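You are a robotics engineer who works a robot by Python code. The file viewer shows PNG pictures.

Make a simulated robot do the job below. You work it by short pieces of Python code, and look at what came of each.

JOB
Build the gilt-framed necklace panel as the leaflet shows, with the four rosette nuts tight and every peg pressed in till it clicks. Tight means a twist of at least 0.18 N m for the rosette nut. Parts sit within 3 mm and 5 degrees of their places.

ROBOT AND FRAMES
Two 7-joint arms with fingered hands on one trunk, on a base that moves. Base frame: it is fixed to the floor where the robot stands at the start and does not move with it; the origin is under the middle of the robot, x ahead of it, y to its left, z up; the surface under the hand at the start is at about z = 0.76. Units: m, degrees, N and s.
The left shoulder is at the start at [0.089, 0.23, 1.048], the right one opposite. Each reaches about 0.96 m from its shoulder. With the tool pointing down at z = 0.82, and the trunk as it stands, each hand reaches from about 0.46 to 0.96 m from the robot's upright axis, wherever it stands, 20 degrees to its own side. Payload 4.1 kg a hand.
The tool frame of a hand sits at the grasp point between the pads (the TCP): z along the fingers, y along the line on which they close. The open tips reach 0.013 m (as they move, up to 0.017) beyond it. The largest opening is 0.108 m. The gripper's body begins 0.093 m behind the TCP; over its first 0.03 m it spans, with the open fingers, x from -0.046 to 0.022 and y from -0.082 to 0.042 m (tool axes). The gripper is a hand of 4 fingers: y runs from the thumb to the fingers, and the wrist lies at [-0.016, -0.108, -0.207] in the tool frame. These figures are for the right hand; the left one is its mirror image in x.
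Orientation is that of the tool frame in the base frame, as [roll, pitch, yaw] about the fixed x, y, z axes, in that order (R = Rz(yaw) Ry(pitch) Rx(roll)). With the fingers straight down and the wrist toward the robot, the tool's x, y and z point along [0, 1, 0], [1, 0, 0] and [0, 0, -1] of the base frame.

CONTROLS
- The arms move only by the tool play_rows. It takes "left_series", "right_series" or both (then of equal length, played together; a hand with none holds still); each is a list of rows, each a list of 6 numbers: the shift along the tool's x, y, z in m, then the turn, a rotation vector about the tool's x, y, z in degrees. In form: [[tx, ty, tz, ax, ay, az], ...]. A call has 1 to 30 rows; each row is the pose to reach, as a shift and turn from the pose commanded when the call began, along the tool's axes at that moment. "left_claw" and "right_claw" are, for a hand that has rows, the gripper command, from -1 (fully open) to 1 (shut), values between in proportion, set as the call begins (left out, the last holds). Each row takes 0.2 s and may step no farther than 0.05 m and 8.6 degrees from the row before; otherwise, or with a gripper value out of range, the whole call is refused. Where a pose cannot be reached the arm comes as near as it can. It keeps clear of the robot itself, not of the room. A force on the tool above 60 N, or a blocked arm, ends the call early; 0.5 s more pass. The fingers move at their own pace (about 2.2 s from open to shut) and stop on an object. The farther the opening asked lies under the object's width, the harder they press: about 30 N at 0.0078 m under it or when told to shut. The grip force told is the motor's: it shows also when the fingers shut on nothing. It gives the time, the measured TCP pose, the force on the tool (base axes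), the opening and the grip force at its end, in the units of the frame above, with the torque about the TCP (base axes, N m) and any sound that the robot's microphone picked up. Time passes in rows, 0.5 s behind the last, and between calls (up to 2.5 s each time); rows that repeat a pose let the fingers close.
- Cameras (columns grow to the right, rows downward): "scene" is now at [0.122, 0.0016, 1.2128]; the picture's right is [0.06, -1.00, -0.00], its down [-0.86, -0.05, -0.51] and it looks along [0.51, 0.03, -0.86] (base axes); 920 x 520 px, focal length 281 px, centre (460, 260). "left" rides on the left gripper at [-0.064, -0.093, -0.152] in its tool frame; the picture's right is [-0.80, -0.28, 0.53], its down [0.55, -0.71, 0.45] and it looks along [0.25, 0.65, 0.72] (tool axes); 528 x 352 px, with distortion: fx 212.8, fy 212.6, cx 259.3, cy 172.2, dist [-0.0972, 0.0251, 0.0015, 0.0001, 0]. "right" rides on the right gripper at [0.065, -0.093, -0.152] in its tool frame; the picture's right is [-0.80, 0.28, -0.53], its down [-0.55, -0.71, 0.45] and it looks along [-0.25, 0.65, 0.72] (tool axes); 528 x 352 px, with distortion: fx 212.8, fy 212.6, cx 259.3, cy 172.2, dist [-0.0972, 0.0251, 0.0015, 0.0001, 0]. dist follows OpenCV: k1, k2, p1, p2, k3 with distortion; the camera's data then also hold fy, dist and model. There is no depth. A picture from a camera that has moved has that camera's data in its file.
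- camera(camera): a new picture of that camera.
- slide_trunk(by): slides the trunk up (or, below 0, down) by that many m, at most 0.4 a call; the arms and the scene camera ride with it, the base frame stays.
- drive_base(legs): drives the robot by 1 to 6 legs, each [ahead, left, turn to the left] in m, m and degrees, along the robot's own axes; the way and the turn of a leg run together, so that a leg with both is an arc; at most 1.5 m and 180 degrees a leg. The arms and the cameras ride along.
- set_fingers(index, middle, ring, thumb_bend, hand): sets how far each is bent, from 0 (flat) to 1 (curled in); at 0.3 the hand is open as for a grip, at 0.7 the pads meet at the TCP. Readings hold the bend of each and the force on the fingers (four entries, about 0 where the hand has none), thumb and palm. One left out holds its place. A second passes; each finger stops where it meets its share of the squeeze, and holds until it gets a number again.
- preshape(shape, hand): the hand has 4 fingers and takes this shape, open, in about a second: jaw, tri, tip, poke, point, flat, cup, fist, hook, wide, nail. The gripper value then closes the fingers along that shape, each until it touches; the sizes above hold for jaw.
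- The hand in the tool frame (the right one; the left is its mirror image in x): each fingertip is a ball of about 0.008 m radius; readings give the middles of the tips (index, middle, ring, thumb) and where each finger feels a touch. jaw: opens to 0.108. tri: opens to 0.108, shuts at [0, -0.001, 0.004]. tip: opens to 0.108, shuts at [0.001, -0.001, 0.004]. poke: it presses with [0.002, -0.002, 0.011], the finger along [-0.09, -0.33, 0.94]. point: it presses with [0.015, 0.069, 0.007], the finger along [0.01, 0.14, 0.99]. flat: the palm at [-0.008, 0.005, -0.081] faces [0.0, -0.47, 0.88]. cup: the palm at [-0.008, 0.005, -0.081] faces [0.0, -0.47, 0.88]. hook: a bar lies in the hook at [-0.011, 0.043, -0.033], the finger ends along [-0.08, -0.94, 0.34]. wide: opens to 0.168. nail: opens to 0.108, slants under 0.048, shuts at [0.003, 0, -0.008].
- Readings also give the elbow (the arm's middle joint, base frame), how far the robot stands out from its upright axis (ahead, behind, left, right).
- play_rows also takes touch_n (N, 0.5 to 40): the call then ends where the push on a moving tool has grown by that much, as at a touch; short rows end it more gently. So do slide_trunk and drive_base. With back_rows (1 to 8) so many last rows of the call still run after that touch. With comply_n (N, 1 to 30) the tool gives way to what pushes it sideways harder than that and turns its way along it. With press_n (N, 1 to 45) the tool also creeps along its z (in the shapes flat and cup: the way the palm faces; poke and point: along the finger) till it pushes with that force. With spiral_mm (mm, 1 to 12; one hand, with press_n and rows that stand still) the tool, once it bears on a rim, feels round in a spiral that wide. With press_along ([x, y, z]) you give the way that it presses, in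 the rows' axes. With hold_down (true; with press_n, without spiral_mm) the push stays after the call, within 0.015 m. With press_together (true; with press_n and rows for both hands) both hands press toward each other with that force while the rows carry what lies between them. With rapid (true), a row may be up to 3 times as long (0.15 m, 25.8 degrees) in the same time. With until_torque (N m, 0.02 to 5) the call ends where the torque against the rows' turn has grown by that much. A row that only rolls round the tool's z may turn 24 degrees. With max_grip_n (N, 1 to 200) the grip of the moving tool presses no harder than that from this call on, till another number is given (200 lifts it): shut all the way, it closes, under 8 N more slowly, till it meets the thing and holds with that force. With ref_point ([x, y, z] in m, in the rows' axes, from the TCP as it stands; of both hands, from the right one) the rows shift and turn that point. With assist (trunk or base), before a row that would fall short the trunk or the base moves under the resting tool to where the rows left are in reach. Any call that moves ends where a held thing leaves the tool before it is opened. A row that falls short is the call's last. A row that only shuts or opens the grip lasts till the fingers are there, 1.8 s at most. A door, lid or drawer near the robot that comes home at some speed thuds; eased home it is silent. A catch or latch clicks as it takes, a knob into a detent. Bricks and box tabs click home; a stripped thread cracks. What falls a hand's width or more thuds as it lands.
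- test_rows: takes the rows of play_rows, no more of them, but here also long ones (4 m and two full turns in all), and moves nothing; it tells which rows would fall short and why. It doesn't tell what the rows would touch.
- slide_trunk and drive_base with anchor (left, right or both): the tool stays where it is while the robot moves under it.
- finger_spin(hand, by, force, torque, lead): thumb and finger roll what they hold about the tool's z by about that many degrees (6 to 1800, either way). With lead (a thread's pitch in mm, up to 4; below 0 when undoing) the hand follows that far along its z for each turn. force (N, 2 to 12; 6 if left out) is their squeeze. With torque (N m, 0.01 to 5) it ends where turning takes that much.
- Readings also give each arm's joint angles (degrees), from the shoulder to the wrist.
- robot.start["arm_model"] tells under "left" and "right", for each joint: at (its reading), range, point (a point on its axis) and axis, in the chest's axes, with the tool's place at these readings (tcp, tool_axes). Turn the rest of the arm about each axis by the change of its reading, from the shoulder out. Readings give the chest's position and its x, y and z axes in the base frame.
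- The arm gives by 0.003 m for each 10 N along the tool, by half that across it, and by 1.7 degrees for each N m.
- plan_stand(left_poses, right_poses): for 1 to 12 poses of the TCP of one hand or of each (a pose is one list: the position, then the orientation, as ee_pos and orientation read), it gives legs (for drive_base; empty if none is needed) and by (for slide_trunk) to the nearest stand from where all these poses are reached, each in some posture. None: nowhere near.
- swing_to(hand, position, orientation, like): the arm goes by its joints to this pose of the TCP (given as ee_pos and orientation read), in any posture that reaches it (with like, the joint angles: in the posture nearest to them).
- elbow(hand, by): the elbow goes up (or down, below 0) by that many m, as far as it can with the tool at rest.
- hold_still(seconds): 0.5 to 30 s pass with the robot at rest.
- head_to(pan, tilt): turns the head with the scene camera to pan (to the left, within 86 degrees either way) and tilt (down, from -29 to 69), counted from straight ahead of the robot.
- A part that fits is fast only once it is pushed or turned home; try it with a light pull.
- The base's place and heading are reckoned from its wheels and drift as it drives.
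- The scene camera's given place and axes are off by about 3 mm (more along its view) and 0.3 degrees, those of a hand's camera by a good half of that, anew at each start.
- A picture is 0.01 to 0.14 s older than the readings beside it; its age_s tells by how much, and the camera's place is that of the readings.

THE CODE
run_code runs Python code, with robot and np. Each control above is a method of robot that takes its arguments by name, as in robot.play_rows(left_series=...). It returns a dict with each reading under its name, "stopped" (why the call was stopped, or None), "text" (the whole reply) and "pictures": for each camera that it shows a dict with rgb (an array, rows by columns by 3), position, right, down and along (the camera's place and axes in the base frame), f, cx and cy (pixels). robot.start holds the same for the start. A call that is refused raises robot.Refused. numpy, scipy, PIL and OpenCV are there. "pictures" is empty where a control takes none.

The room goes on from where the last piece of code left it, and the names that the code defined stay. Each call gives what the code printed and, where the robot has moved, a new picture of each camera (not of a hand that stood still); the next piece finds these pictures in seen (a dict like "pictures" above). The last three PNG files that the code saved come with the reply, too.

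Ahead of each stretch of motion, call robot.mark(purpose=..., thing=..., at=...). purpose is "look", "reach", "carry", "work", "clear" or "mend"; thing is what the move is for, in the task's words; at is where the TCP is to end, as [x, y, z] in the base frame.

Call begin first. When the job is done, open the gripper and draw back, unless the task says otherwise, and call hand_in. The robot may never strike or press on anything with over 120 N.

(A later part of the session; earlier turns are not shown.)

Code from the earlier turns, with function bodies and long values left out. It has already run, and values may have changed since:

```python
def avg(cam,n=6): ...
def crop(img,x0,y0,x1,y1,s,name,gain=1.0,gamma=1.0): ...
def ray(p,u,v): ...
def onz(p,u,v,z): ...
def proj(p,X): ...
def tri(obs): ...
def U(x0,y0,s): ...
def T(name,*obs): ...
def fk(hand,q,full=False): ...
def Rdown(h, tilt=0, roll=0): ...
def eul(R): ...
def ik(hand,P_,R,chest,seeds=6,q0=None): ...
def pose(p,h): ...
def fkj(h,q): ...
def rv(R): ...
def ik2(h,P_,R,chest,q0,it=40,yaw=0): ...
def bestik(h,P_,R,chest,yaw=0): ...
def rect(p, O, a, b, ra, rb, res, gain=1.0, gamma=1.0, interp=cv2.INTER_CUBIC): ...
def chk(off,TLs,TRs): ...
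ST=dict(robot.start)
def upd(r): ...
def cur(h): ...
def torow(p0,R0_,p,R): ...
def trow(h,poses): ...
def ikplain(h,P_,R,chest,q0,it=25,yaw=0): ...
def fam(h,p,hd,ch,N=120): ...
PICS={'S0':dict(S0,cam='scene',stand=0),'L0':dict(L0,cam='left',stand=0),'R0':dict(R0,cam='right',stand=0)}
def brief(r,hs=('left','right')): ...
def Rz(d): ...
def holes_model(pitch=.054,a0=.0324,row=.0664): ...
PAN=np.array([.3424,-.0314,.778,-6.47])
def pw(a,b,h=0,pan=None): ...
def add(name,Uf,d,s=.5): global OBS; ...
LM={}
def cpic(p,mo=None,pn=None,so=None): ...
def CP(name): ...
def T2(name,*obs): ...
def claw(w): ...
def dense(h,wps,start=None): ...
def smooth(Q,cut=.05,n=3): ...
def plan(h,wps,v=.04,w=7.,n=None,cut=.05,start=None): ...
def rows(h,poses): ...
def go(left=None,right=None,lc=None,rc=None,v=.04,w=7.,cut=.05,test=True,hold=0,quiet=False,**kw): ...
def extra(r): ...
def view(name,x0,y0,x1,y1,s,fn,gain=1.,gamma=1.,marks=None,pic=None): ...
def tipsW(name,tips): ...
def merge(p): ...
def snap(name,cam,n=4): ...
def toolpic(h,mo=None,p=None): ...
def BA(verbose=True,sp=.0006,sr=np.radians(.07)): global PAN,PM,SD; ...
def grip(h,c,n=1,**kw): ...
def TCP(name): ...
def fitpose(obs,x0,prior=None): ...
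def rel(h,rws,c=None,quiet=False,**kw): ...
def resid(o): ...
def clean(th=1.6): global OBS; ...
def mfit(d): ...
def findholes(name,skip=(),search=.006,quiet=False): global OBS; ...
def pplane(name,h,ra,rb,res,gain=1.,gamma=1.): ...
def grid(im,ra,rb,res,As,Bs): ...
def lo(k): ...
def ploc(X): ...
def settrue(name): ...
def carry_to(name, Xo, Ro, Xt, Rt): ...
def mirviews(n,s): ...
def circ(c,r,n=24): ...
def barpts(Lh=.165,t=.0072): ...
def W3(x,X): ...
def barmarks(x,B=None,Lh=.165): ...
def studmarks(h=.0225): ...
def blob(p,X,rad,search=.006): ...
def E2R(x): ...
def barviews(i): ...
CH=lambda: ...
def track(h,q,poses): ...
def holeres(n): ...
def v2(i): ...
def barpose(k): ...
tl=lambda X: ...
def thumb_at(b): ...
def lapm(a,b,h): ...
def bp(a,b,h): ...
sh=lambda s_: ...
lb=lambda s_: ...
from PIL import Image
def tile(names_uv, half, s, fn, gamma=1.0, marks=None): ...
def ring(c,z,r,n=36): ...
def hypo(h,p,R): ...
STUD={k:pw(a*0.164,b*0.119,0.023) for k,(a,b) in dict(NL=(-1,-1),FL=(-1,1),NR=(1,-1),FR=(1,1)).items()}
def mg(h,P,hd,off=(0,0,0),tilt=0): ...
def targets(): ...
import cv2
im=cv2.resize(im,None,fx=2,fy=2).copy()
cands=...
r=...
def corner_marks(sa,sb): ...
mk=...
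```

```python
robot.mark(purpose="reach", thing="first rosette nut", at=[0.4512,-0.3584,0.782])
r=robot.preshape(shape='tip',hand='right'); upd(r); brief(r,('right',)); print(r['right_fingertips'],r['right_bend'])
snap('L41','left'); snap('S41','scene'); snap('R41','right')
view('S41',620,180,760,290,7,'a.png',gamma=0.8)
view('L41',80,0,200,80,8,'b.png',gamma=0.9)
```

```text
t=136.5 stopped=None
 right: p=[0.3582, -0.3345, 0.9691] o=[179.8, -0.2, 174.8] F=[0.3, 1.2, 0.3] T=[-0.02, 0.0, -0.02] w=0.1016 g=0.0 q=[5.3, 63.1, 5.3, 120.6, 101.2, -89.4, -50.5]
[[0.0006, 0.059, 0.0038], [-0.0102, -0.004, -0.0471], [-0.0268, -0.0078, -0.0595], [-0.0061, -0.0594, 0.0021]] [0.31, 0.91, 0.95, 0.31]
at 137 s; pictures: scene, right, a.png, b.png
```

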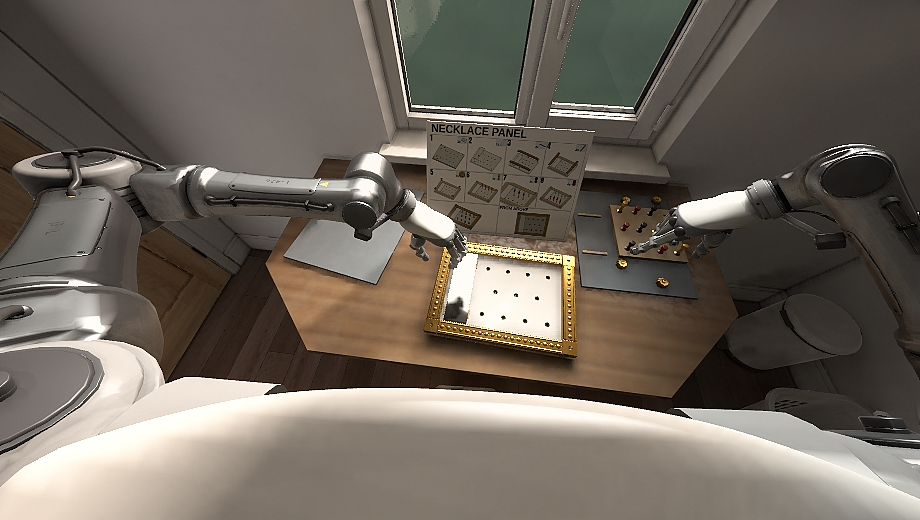

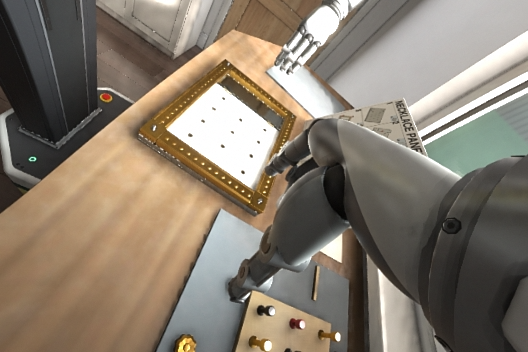

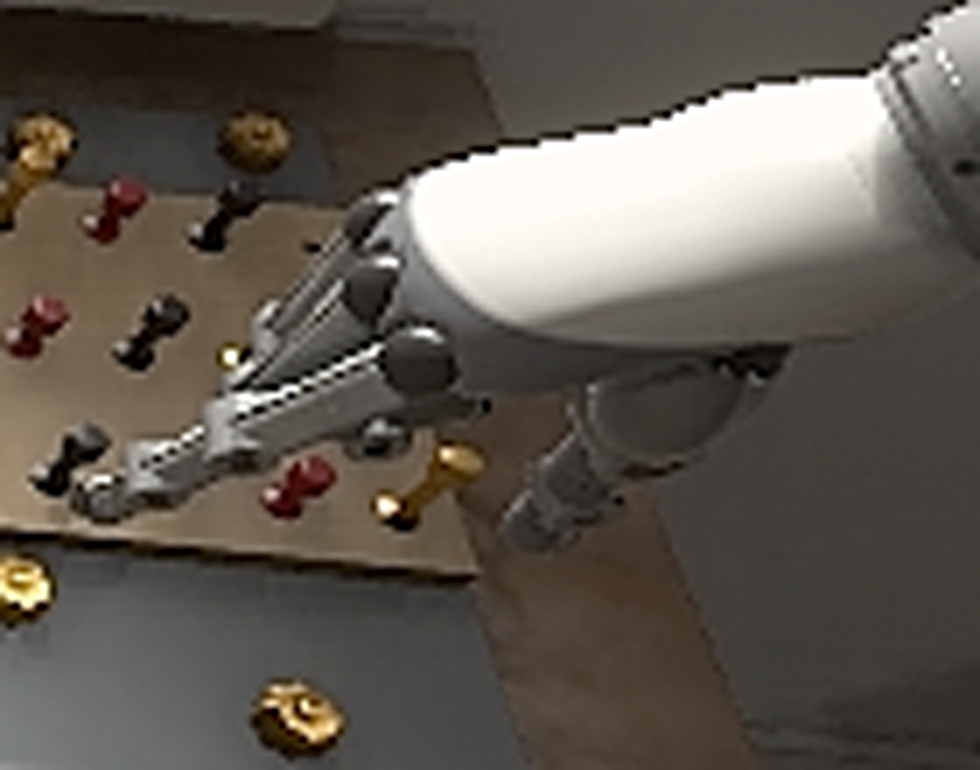

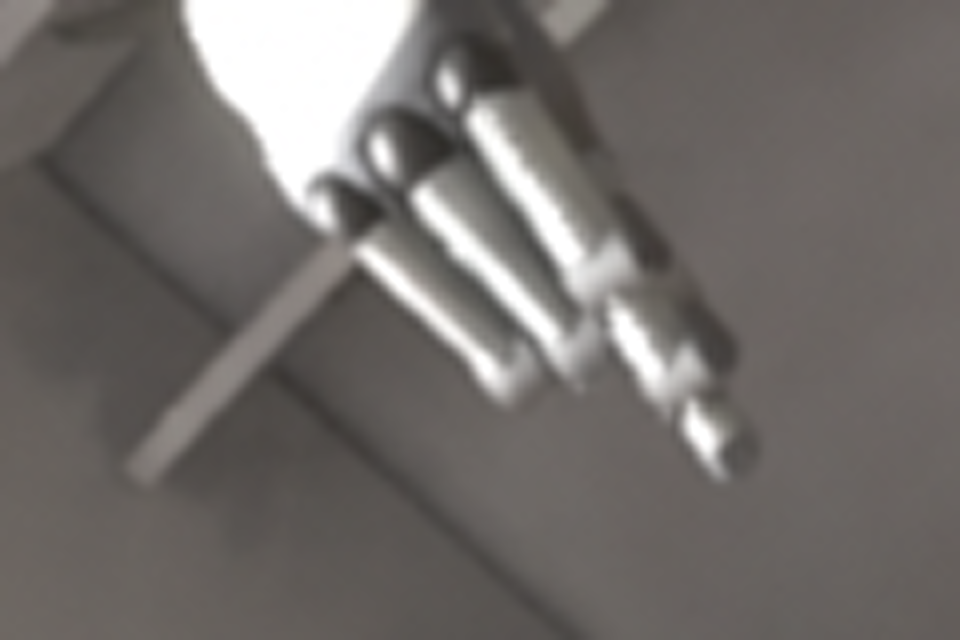

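```python
N=LM['nut1']
r=go(left=[((0.40,0.21,0.90),-92),((0.47,0.30,0.85),-85)],right=[((N[0]-0.01,N[1]+0.003,0.87),87),((N[0],N[1],0.812),88)],rc=claw(0.044),hold=2)
print(ST['right_fingertips'])
snap('R42','right'); snap('L42','left'); snap('S42','scene')
```

```text
t=139.3 stopped=None
 left: p=[0.4695, 0.2992, 0.8495] o=[-179.7, 0.1, 4.6] F=[-0.5, -0.2, -0.2] T=[-0.01, -0.02, 0.03] w=0.0475 g=0.1 q=[52.0, 65.4, -71.0, 106.8, 101.1, -44.1, -47.2]
 right: p=[0.4512, -0.3585, 0.8129] o=[-179.9, -0.2, 177.9] F=[0.3, 0.1, 0.8] T=[0.04, -0.04, 0.04] w=0.0445 g=0.1 q=[18.2, 50.6, -12.4, 89.0, 88.5, -86.9, -74.2]
  >> left joints allow a turn about the tool's z of: [160.0, -140.0]
  >> right joints allow a turn about the tool's z of: [300.0, -130.0]
[[0.0004, 0.0293, 0.0038], [-0.0087, -0.0038, -0.0509], [-0.0268, -0.0078, -0.0595], [-0.0027, -0.0312, 0.0024]]
at 139 s; pictures: scene, right, left
```

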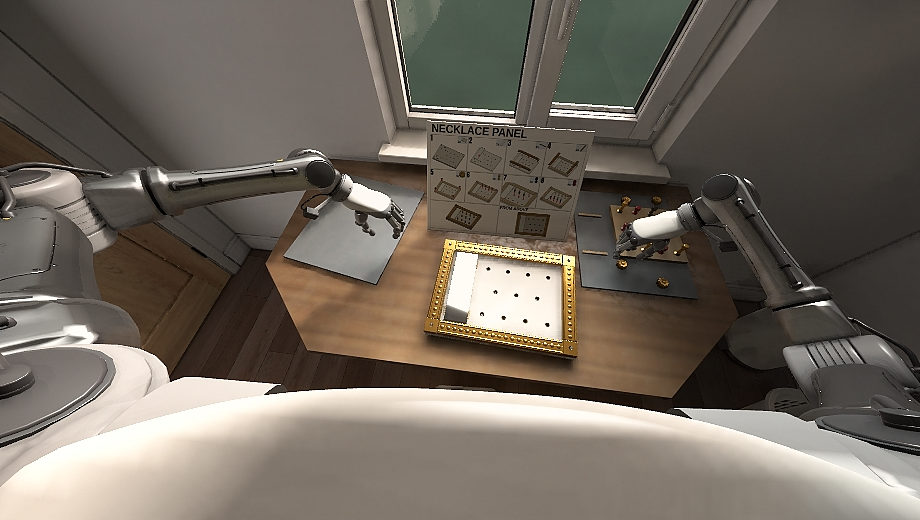

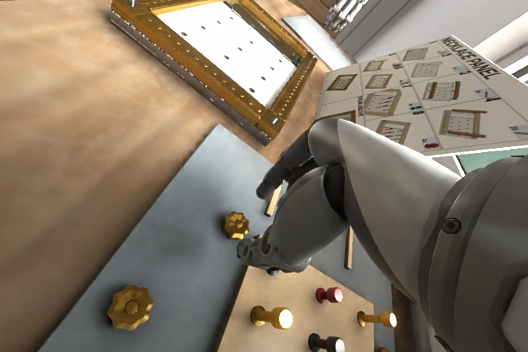

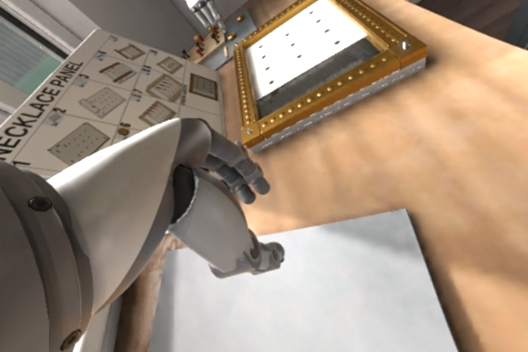

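```python
for n in ('R42','L42','S42'): findholes(n,quiet=True)
print(proj(CP('R42'),np.array([LM['nut1'],LM['nut2']])))
from scipy.optimize import minimize, least_squares
NP=dict(R=0.0141,e=0.065,h1=0.0075,h2=0.012,k=0.8)
def nut_rings(phi,P=None,n=64):
    P=P or NP
    t=np.linspace(0,2*np.pi,n,endpoint=False)
    r=P['R']*(1+P['e']*np.cos(8*(t-np.radians(phi))))
    return [np.c_[s*r*np.cos(t),s*r*np.sin(t),np.full(n,z)] for s,z in ((1,0),(1,P['h1']),(P['k'],P['h2']))]
def sil(p,rings,box,s=8):
    x0,y0,x1,y1=box
    m=np.zeros(((y1-y0)*s,(x1-x0)*s),np.uint8)
    uv=[((proj(p,r)-[x0,y0]+0.5)*s-0.5) for r in rings]
    f=lambda a:np.round(a*16).astype(np.int32)
    for a in uv: cv2.fillPoly(m,[f(a)],255,shift=4)
    for a,b in zip(uv[:-1],uv[1:]):
        for i in range(len(a)):
            j=(i+1)%len(a); cv2.fillConvexPoly(m,f(np.array([a[i],a[j],b[j],b[i]])),255,shift=4)
    return cv2.resize(m.astype(np.float32)/255,(x1-x0,y1-y0),interpolation=cv2.INTER_AREA)
def goldness(name,box):
    x0,y0,x1,y1=box
    a=np.asarray(PICS[name]['rgb'],np.float32)[y0:y1,x0:x1]
    return (a[...,0]-a[...,2])/(a[...,0]+a[...,2]+12)
def boxof(name,X,half):
    u,v=np.ravel(proj(CP(name),X)); H,W=PICS[name]['rgb'].shape[:2]
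    return (max(0,int(u-half)),max(0,int(v-half)),min(W,int(u+half)),min(H,int(v+half)))
out=[]
for n,k,hf in (('R42','nut1',24),('R42','nut2',34),('R11','nut1',34),('R39','nut1',20)):
    b=boxof(n,LM[k]-[0,0,0.006],hf); g=goldness(n,b)
    out.append(cv2.resize(np.clip((g+0.1)/0.7,0,1)*255,(480,480),interpolation=cv2.INTER_NEAREST).astype(np.uint8))
Image.fromarray(np.vstack([np.hstack(out[:2]),np.hstack(out[2:])])).save('b.png')
tile([('R42',np.ravel(proj(CP('R42'),LM[k]-[0,0,0.006]))) for k in ('nut1','nut2')],34,9,'a.png',0.7,marks=[(ring(LM[k],0.7755,0.015),(0,255,0)) for k in ('nut1','nut2')]+[([LM['nut1'],LM['nut2']],(255,0,0))])
```

```text
[[239.2992 224.2792]
 [133.3783 307.4912]]
at 139 s; pictures: b.png, a.png
```

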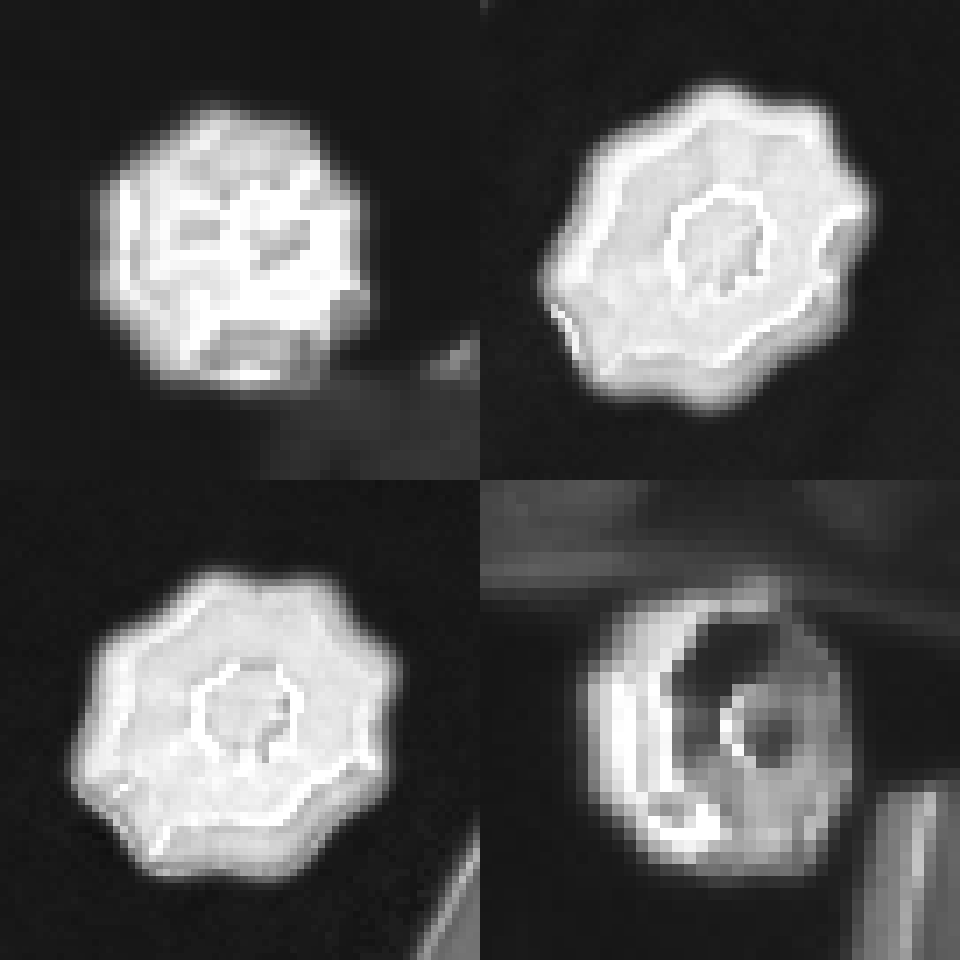

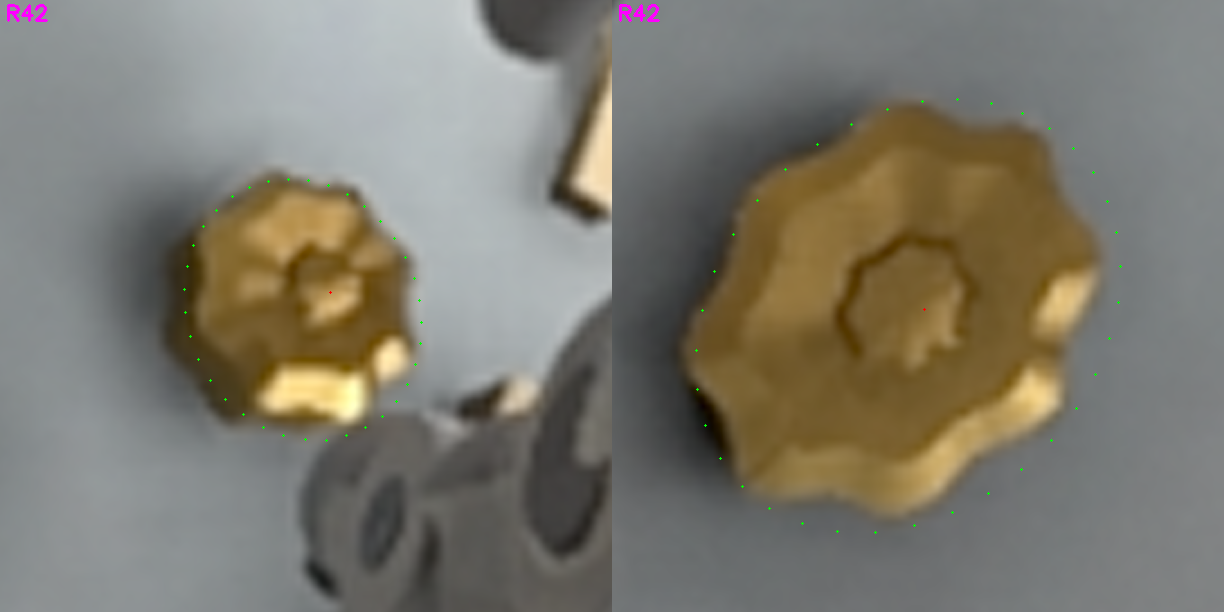

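```python
BA(False)
ZT=0.768
def nutmask(name,box,lo=0.03,hi=0.40):
    return np.clip((goldness(name,box)-lo)/(hi-lo),0,1)
def fitnut(name,X0,half,z=ZT,P=None,wmask=None,phis=(0,15,30)):
    p=CP(name); box=boxof(name,np.array([X0[0],X0[1],z+0.006]),half); m=nutmask(name,box)
    w=np.ones_like(m) if wmask is None else wmask(box)
    def f(x):
        s=sil(p,[r+[X0[0]+x[0]/1000,X0[1]+x[1]/1000,z] for r in nut_rings(x[2]*5,P)],box)
        s=cv2.GaussianBlur(s,(0,0),0.6)
        return float((w*(s-m)**2).sum())
    best=min((minimize(f,[0,0,ph/5],method='Nelder-Mead',options=dict(xatol=0.02,fatol=0.01,initial_simplex=np.array([[0,0,ph/5],[1,0,ph/5],[0,1,ph/5],[0,0,ph/5+1]]))) for ph in phis),key=lambda r:r.fun)
    x=best.x
    return np.array([X0[0]+x[0]/1000,X0[1]+x[1]/1000,z]),(x[2]*5)%45,best.fun
VS=[('R42','nut1',22),('R42','nut2',32),('R11','nut1',27),('R12','nut1',29)]
for R_,e_ in ((0.0141,0.065),(0.0137,0.055),(0.0135,0.07),(0.0139,0.05)):
    P=dict(NP,R=R_,e=e_)
    print(R_,e_,[(np.round(a[:2],4).tolist(),round(b,1),round(c,1)) for a,b,c in (fitnut(n,LM[k],hf,P=P) for n,k,hf in VS)])
print(TCP('R42'))
```

```text
0.0141 0.065 [([0.4509, -0.3571], np.float64(42.0), np.float64(17.2)), ([0.3969, -0.4523], np.float64(31.8), np.float64(16.7)), ([0.4507, -0.3578], np.float64(42.1), np.float64(12.8)), ([0.4515, -0.3572], np.float64(41.7), np.float64(23.2))]
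0.0137 0.055 [([0.4508, -0.3571], np.float64(41.7), np.float64(7.6)), ([0.3968, -0.4523], np.float64(31.9), np.float64(17.0)), ([0.4507, -0.3579], np.float64(41.7), np.float64(12.9)), ([0.4515, -0.3573], np.float64(41.9), np.float64(10.1))]
0.0135 0.07 [([0.4508, -0.3571], np.float64(41.4), np.float64(7.3)), ([0.3969, -0.4523], np.float64(32.1), np.float64(34.0)), ([0.4506, -0.3579], np.float64(42.1), np.float64(26.6)), ([0.4514, -0.3573], np.float64(41.9), np.float64(22.4))]
0.0139 0.05 [([0.4509, -0.3571], np.float64(42.0), np.float64(10.5)), ([0.3969, -0.4523], np.float64(32.0), np.float64(10.3)), ([0.4507, -0.3579], np.float64(42.2), np.float64(7.8)), ([0.4515, -0.3573], np.float64(41.8), np.float64(9.9))]
(array([ 0.4517, -0.358 ,  0.8131]), array([[-0.9994,  0.0357, -0.0023],
       [ 0.0357,  0.9994, -0.0023],
       [ 0.0022, -0.0024, -1.    ]]))
at 139 s; pictures: none, as the robot has not moved
```

```python
NP.update(R=0.01385,e=0.05)
settrue('R42')
NC=np.array([0.4509,-0.3572,0.7812]); R=Rdown(64.5)
P=NC-R@np.array([-0.0006,-0.001,0])
r=go(right=[(P+[0,0,0.014],R),(P+[0,0,0.003],R)],v=0.02,w=8,cut=0.005,quiet=True)
r=rel('right',[[0,0,0.0015,0,0,0],[0,0,0.003,0,0,0]],touch_n=2)
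snap('R43','right')
view('R43',200,170,300,280,8,'a.png',gamma=0.7)
```

```text
t=141.7 stopped=None
 right: p=[0.4522, -0.3561, 0.7815] o=[179.8, 0.4, 154.4] F=[-0.1, 1.0, 0.3] T=[0.02, 0.01, 0.03] w=0.0445 g=0.1 q=[9.7, 47.7, -9.1, 95.0, 78.3, -72.7, -54.9]
  >> right joints allow a turn about the tool's z of: [270.0, -150.0]
  tips [[0.0004, 0.0293, 0.0038], [-0.0087, -0.0038, -0.0509], [-0.0268, -0.0078, -0.0595], [-0.0027, -0.0312, 0.0024]] [0.0, 0.0, 0.1, 0.1, 0.1, 0.0]
at 142 s; pictures: scene, right, a.png
```

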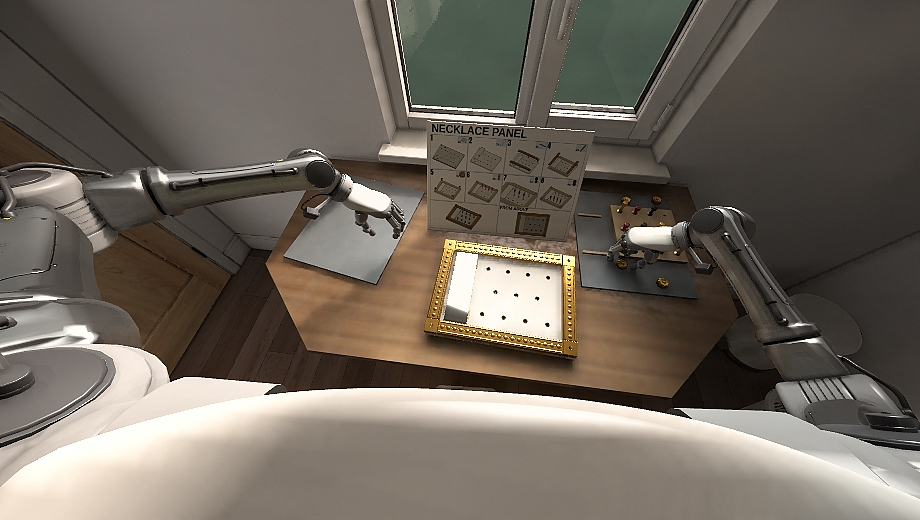

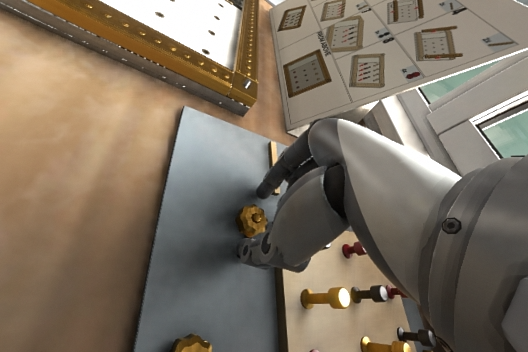

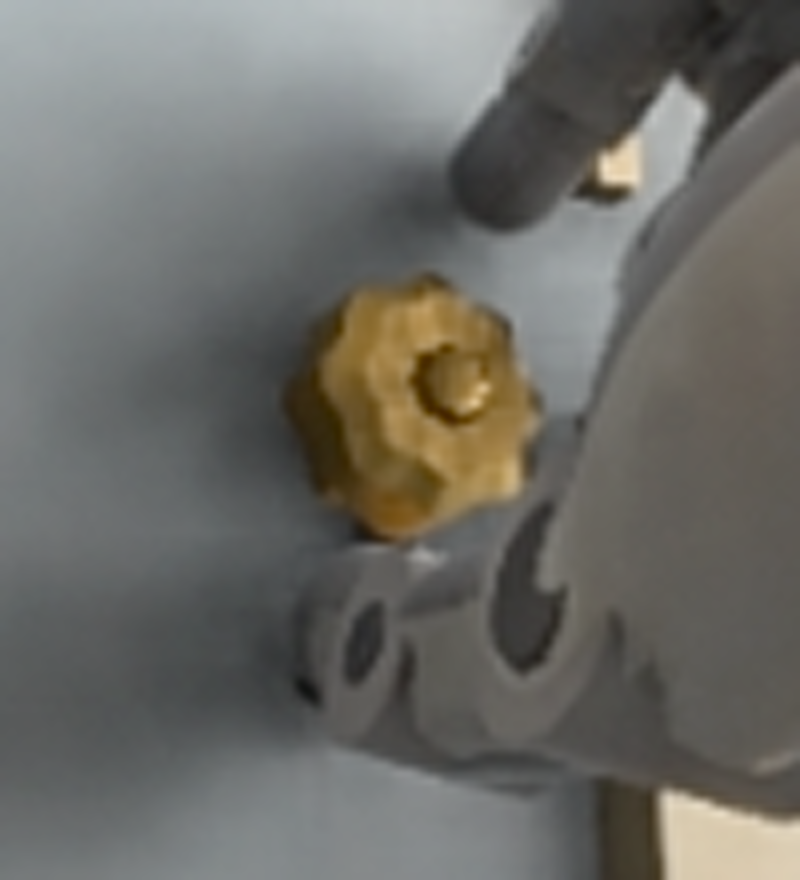

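```python
def intool(name,X):
    p,R=TCP(name); return R.T@(np.asarray(X)-p)
X,ph,f=fitnut('R43',NC,19)
print(X,ph,f,TCP('R43')[0],intool('R43',X))
d=intool('R43',X)
if abs(d[0]+0.0006)<0.0015 and abs(d[1]+0.001)<0.003:
    r=rel('right',[[0]*6]*2,c=1.0,max_grip_n=8)
    print(r['right_touch'])
    snap('R44','right'); view('R44',200,170,300,280,8,'a.png',gamma=0.7)
```

```text
[ 0.4526 -0.3577  0.768 ] 42.023463913602654 10.38477897644043 [ 0.4521 -0.3556  0.7816] [-0.0013 -0.0018  0.0137]
t=143.8 stopped=None
 right: p=[0.453, -0.3564, 0.7829] o=[179.8, 0.4, 154.4] F=[0.2, 0.5, -0.1] T=[-0.01, -0.01, -0.03] w=0.0213 g=8.1 q=[9.9, 47.6, -9.2, 94.8, 78.3, -72.7, -55.0]
  >> right joints allow a turn about the tool's z of: [270.0, -150.0]
  tips [[0.0002, 0.0156, 0.0042], [-0.0086, -0.0025, -0.0589], [-0.027, -0.007, -0.0677], [-0.0012, -0.0211, 0.003]] [7.8, 0.0, 0.0, 0.0, 7.8, 0.0]
[[0.0003, 0.0111, 0.0031], None, None, [-0.0006, -0.0144, 0.0032]]
at 144 s; pictures: scene, right, a.png
```

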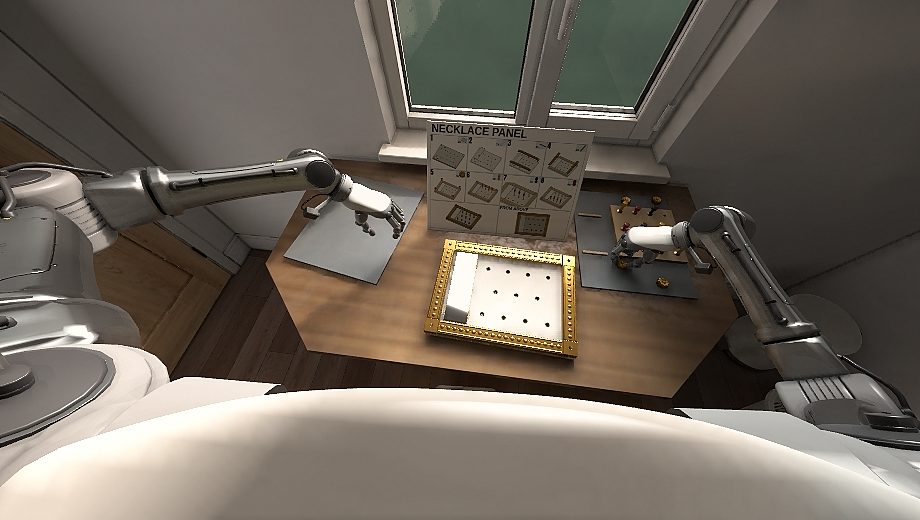

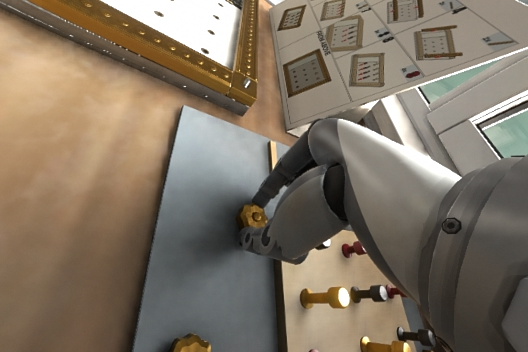

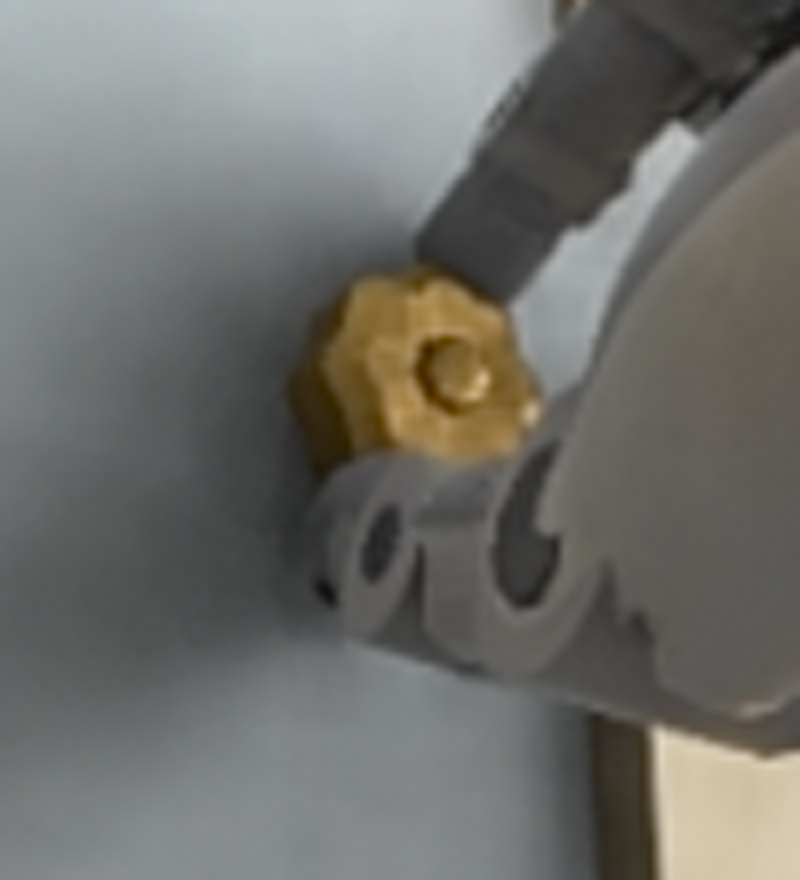

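```python
STUD={k:pw(a*0.164,b*0.119,0.023) for k,(a,b) in dict(NL=(-1,-1),FL=(-1,1),NR=(1,-1),FR=(1,1)).items()}
NT=np.array([-0.0007,-0.0016,0.0137])   # nut underside centre in tool
R=Rdown(8); P=STUD['FL']-R@NT
robot.mark(purpose="carry", thing="first rosette nut to the far-left stud", at=np.round(P,4).tolist())
p0,R0=cur('right')
r=go(right=[(p0+[0,0,0.02],R0),(p0+[-0.005,0.02,0.065],58),((0.455,-0.05,0.865),25),(P+[0,-0.01,0.03],R),(P+[0,0,0.010],R)],cut=0.02)
print(ST['right_fingertips'],ST['right_touch'])
snap('R45','right'); snap('L45','left'); snap('S45','scene')
```

```text
t=147.5 stopped=None
 right: p=[0.4787, 0.124, 0.8253] o=[-179.6, 0.1, 98.3] F=[0.1, -0.8, -0.5] T=[-0.02, 0.05, 0.0] w=0.0213 g=7.5 q=[32.6, 8.7, -58.7, 98.2, 0.2, -86.5, 61.4]
  >> right joints allow a turn about the tool's z of: [50.0, -240.0]
[[0.0002, 0.0156, 0.0042], [-0.0092, -0.0023, -0.0643], [-0.0266, -0.0041, -0.0707], [-0.0012, -0.0211, 0.003]] [[-0.0006, 0.0114, 0.004], None, None, [-0.0003, -0.0142, 0.0025]]
at 148 s; pictures: scene, right
```

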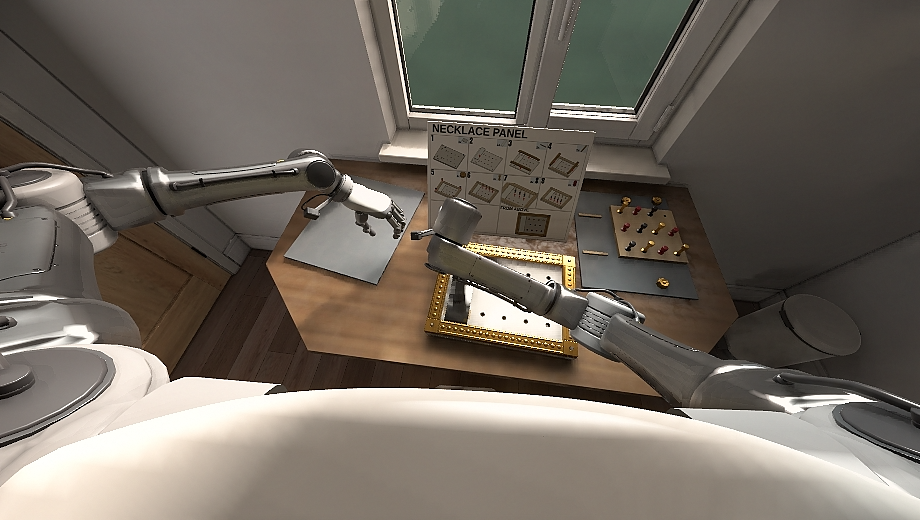

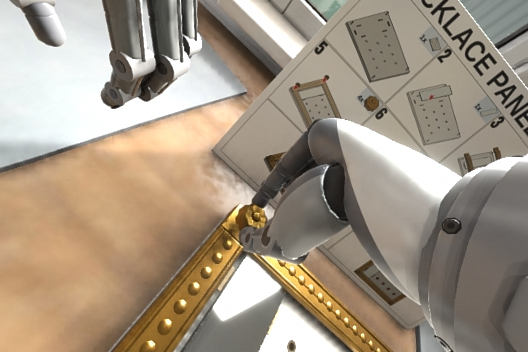

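```python
for n in ('R45','L45','S45'): findholes(n,quiet=True)
BA(False)
for n in ('R45','L45','S45'): holeres(n)
pT,RT=TCP('R45'); print(pT, pT+RT@NT, STUD['FL'])
def nutmarks(name_tool,nt=NT):
    pT,RT=TCP(name_tool); c=pT+RT@nt
    return [(ring(c,c[2],0.0139),(0,255,0)),(ring(c,c[2]+0.0075,0.0139),(0,255,255)),([c+[0,0,0.0135]],(255,0,255))]
mk=nutmarks('R45')+corner_marks(-1,1)
tile([('R45',(243,222)),('L45',np.ravel(proj(CP('L45'),STUD['FL'])))],34,10,'a.png',0.8)
tile([('R45',(243,222)),('L45',np.ravel(proj(CP('L45'),STUD['FL'])))],34,10,'b.png',0.8,marks=mk)
```

```text
R45 0 
L45 11 [-0.    0.01]
S45 4 [-0.  0.]
[0.4785 0.1248 0.8265] [0.4769 0.1238 0.8128] [0.4802 0.1227 0.8036]
at 148 s; pictures: a.png, b.png
```

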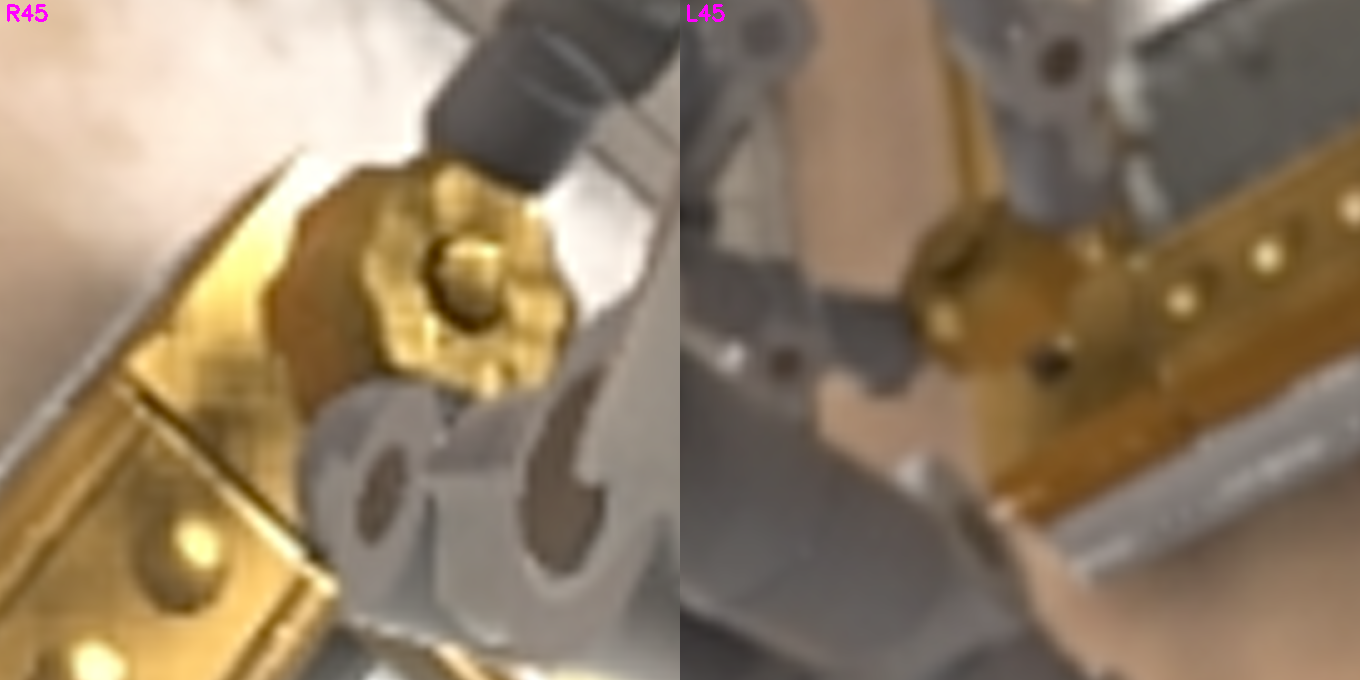

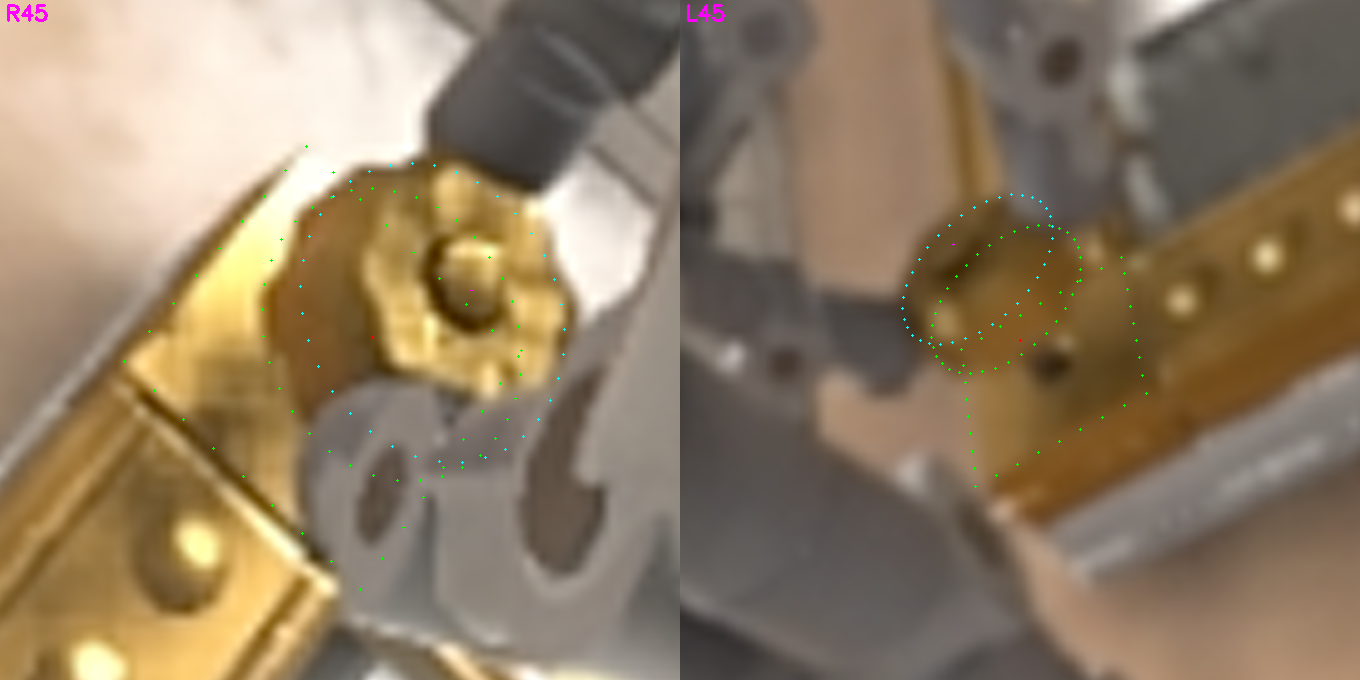

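```python
def nonhand(name):
    def wm(box):
        x0,y0,x1,y1=box
        yy,xx=np.mgrid[y0:y1,x0:x1]
        # thumb covers the lower right part of the held nut
        poly=np.array([[236,231],[240,225],[246,224.5],[262,225],[268,218],[275,205],[300,205],[300,280],[236,280]],np.float32)
        w=np.array([[cv2.pointPolygonTest(poly,(float(a),float(b)),True)<-0.5 for a,b in zip(ra,rb)] for ra,rb in zip(xx,yy)],np.float32)
        return w
    return wm
X,ph,f=fitnut('R44',NC,19,wmask=nonhand('R44')); print(X,ph,f,intool('R44',X))
X,ph,f=fitnut('R43',NC,19,wmask=nonhand('R44')); print(X,ph,f,intool('R43',X))
tile([('R44',(253,217)),('R45',(253,217))],22,15,'a.png',0.8)
```

```text
[ 0.4543 -0.3568  0.768 ] 41.82584593976448 7.73164176940918 [-0.0012  0.0006  0.0146]
[ 0.4526 -0.3577  0.768 ] 41.88925130181869 3.1572024822235107 [-0.0013 -0.0017  0.0137]
at 148 s; pictures: a.png
```

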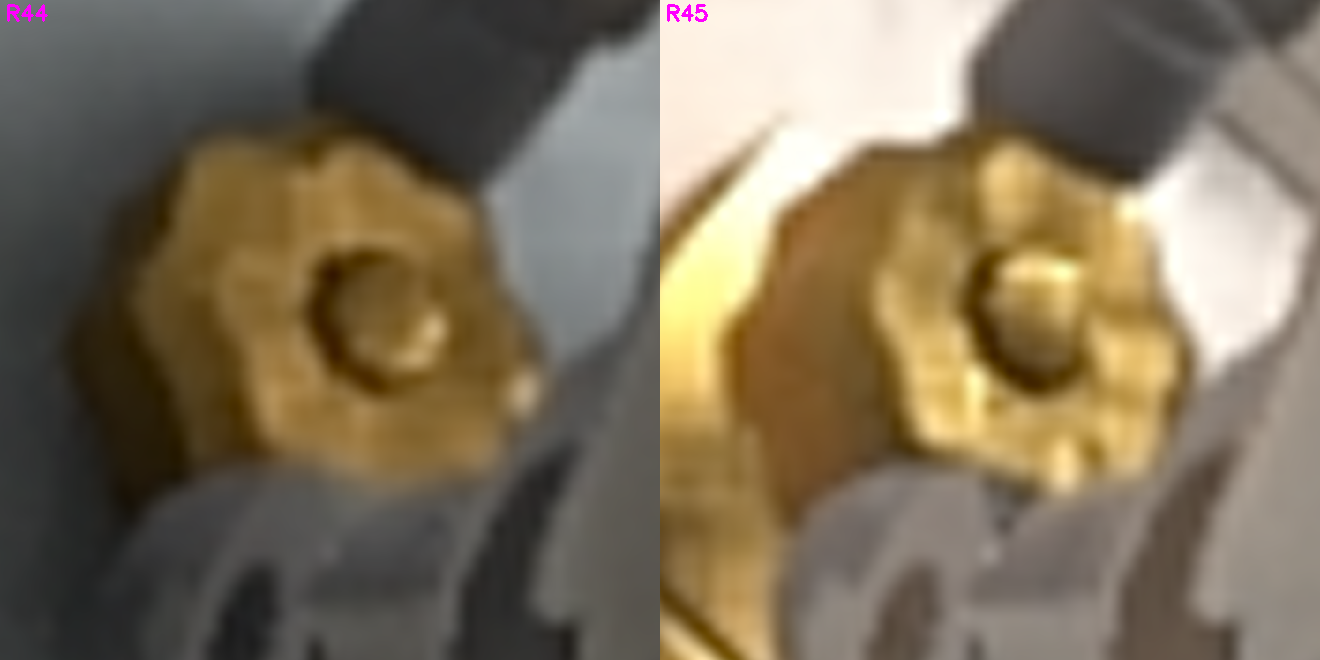

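```python
NT=np.array([-0.0007,-0.0005,0.0137])
settrue('R45'); p0,R0=cur('right'); R=Rdown(8); P=STUD['FL']-R@NT
print(p0,P)
ps=[(P+[0,0,0.006],R),(P+[0,0,0.003],R)]+[(P+[0,0,0.003-0.0012*i],R) for i in range(1,8)]
rw=rows('right',ps)
r=rel('right',rw,touch_n=2)
print(r['right_touch'])
snap('R46','right'); snap('L46','left')
tile([('R46',(243,222)),('L46',np.ravel(proj(CP('L46'),STUD['FL'])))],34,10,'a.png',0.8)
```

```text
[0.4785 0.1248 0.8265] [0.4806 0.1235 0.8173]
t=149.8 stopped=stopped in row 9 (right hand): the force on the tool changed by as much as was asked; the commanded pose now lies on the row's line, as far along as the tool got
 right: p=[0.4817, 0.1232, 0.813] o=[180.0, -0.3, 98.2] F=[0.2, -0.4, -2.0] T=[-0.02, -0.05, 0.03] w=0.021 g=8.3 q=[31.7, 9.0, -58.9, 96.9, -0.6, -84.1, 61.7]
  >> right joints allow a turn about the tool's z of: [50.0, -240.0]
  >> stopped in row 9 (right hand): the force on the tool changed by as much as was asked; the commanded pose now lies on the row's line, as far along as the tool got
  tips [[0.0002, 0.0167, 0.0035], [-0.0092, -0.0023, -0.0643], [-0.0266, -0.0041, -0.0707], [-0.0009, -0.0195, 0.0028]] [7.5, 0.0, 0.1, 0.1, 7.1, 0.0]
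[[-0.0006, 0.0125, 0.0042], None, None, [-0.0014, -0.0134, 0.0028]]
at 150 s; pictures: scene, right, a.png
```

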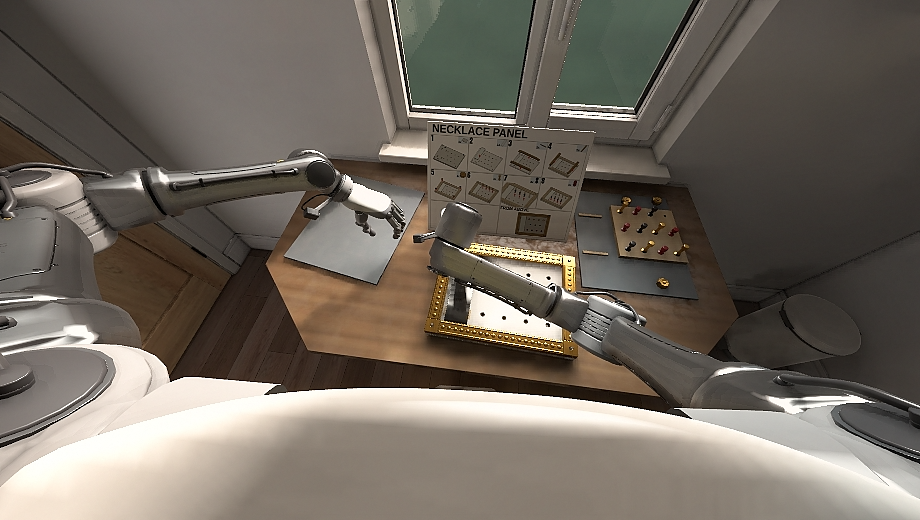

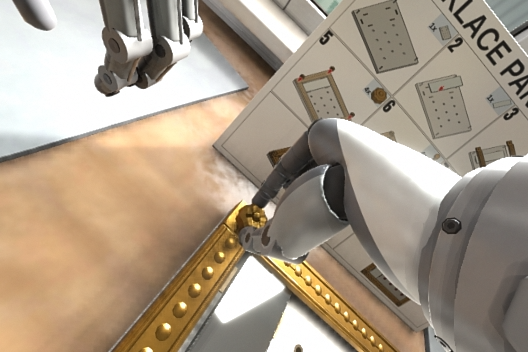

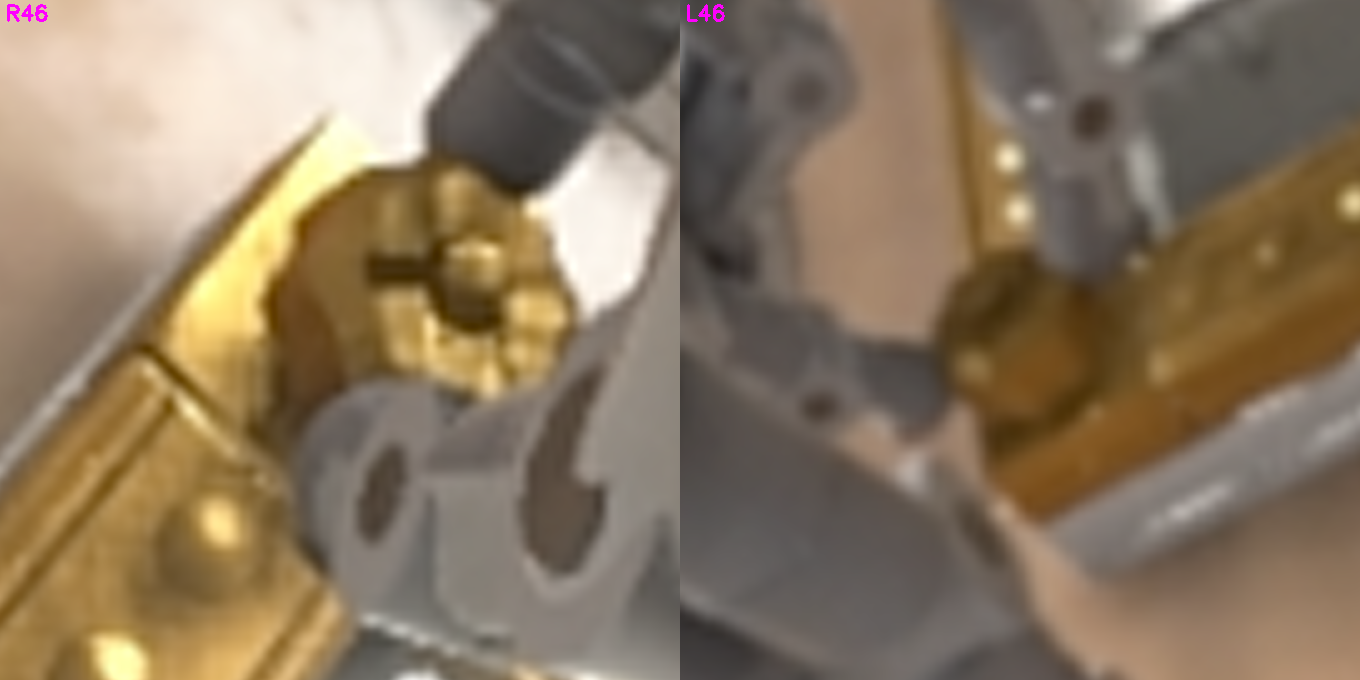

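```python
robot.mark(purpose="work", thing="screw the first rosette nut tight", at=[0.481,0.123,0.809])
r=robot.finger_spin(hand='right',by=540,force=7,torque=0.26,lead=1.25); upd(r); brief(r,('right',))
print(r['text'][:100]); print([l for l in r['text'].split('\n') if not l.startswith(('left_','right_','chest','head','trunk','robot x','stands'))])
print(r['right_fingertips'],r.get('right_touch'))
snap('R47','right'); snap('L47','left')
tile([('R46',(243,222)),('R47',(243,222)),('L46',np.ravel(proj(CP('L46'),STUD['FL']))),('L47',np.ravel(proj(CP('L46'),STUD['FL'])))],30,10,'a.png',0.8)
```

```text
t=222.9 stopped=None
 right: p=[0.4798, 0.1221, 0.8103] o=[-179.0, 1.7, 98.2] F=[0.6, 0.4, 0.9] T=[-0.01, -0.01, 0.01] w=0.1014 g=0.1 q=[65.3, 22.7, -97.5, 101.5, 23.4, -75.1, 102.7]
time_s: 222.9
left_ee_pos: [0.4697, 0.2995, 0.8501]
left_orientation: [-179.8, 0.2, 4.6]
left_contac
['time_s: 222.9', 'fingers rolled: 540.0', 'strokes: 4']
[[0.0002, 0.0612, 0.0034], [-0.0094, -0.0043, -0.0514], [-0.0264, -0.007, -0.0603], [-0.0069, -0.0611, 0.0021]] None
at 224 s; pictures: scene, right, a.png
```

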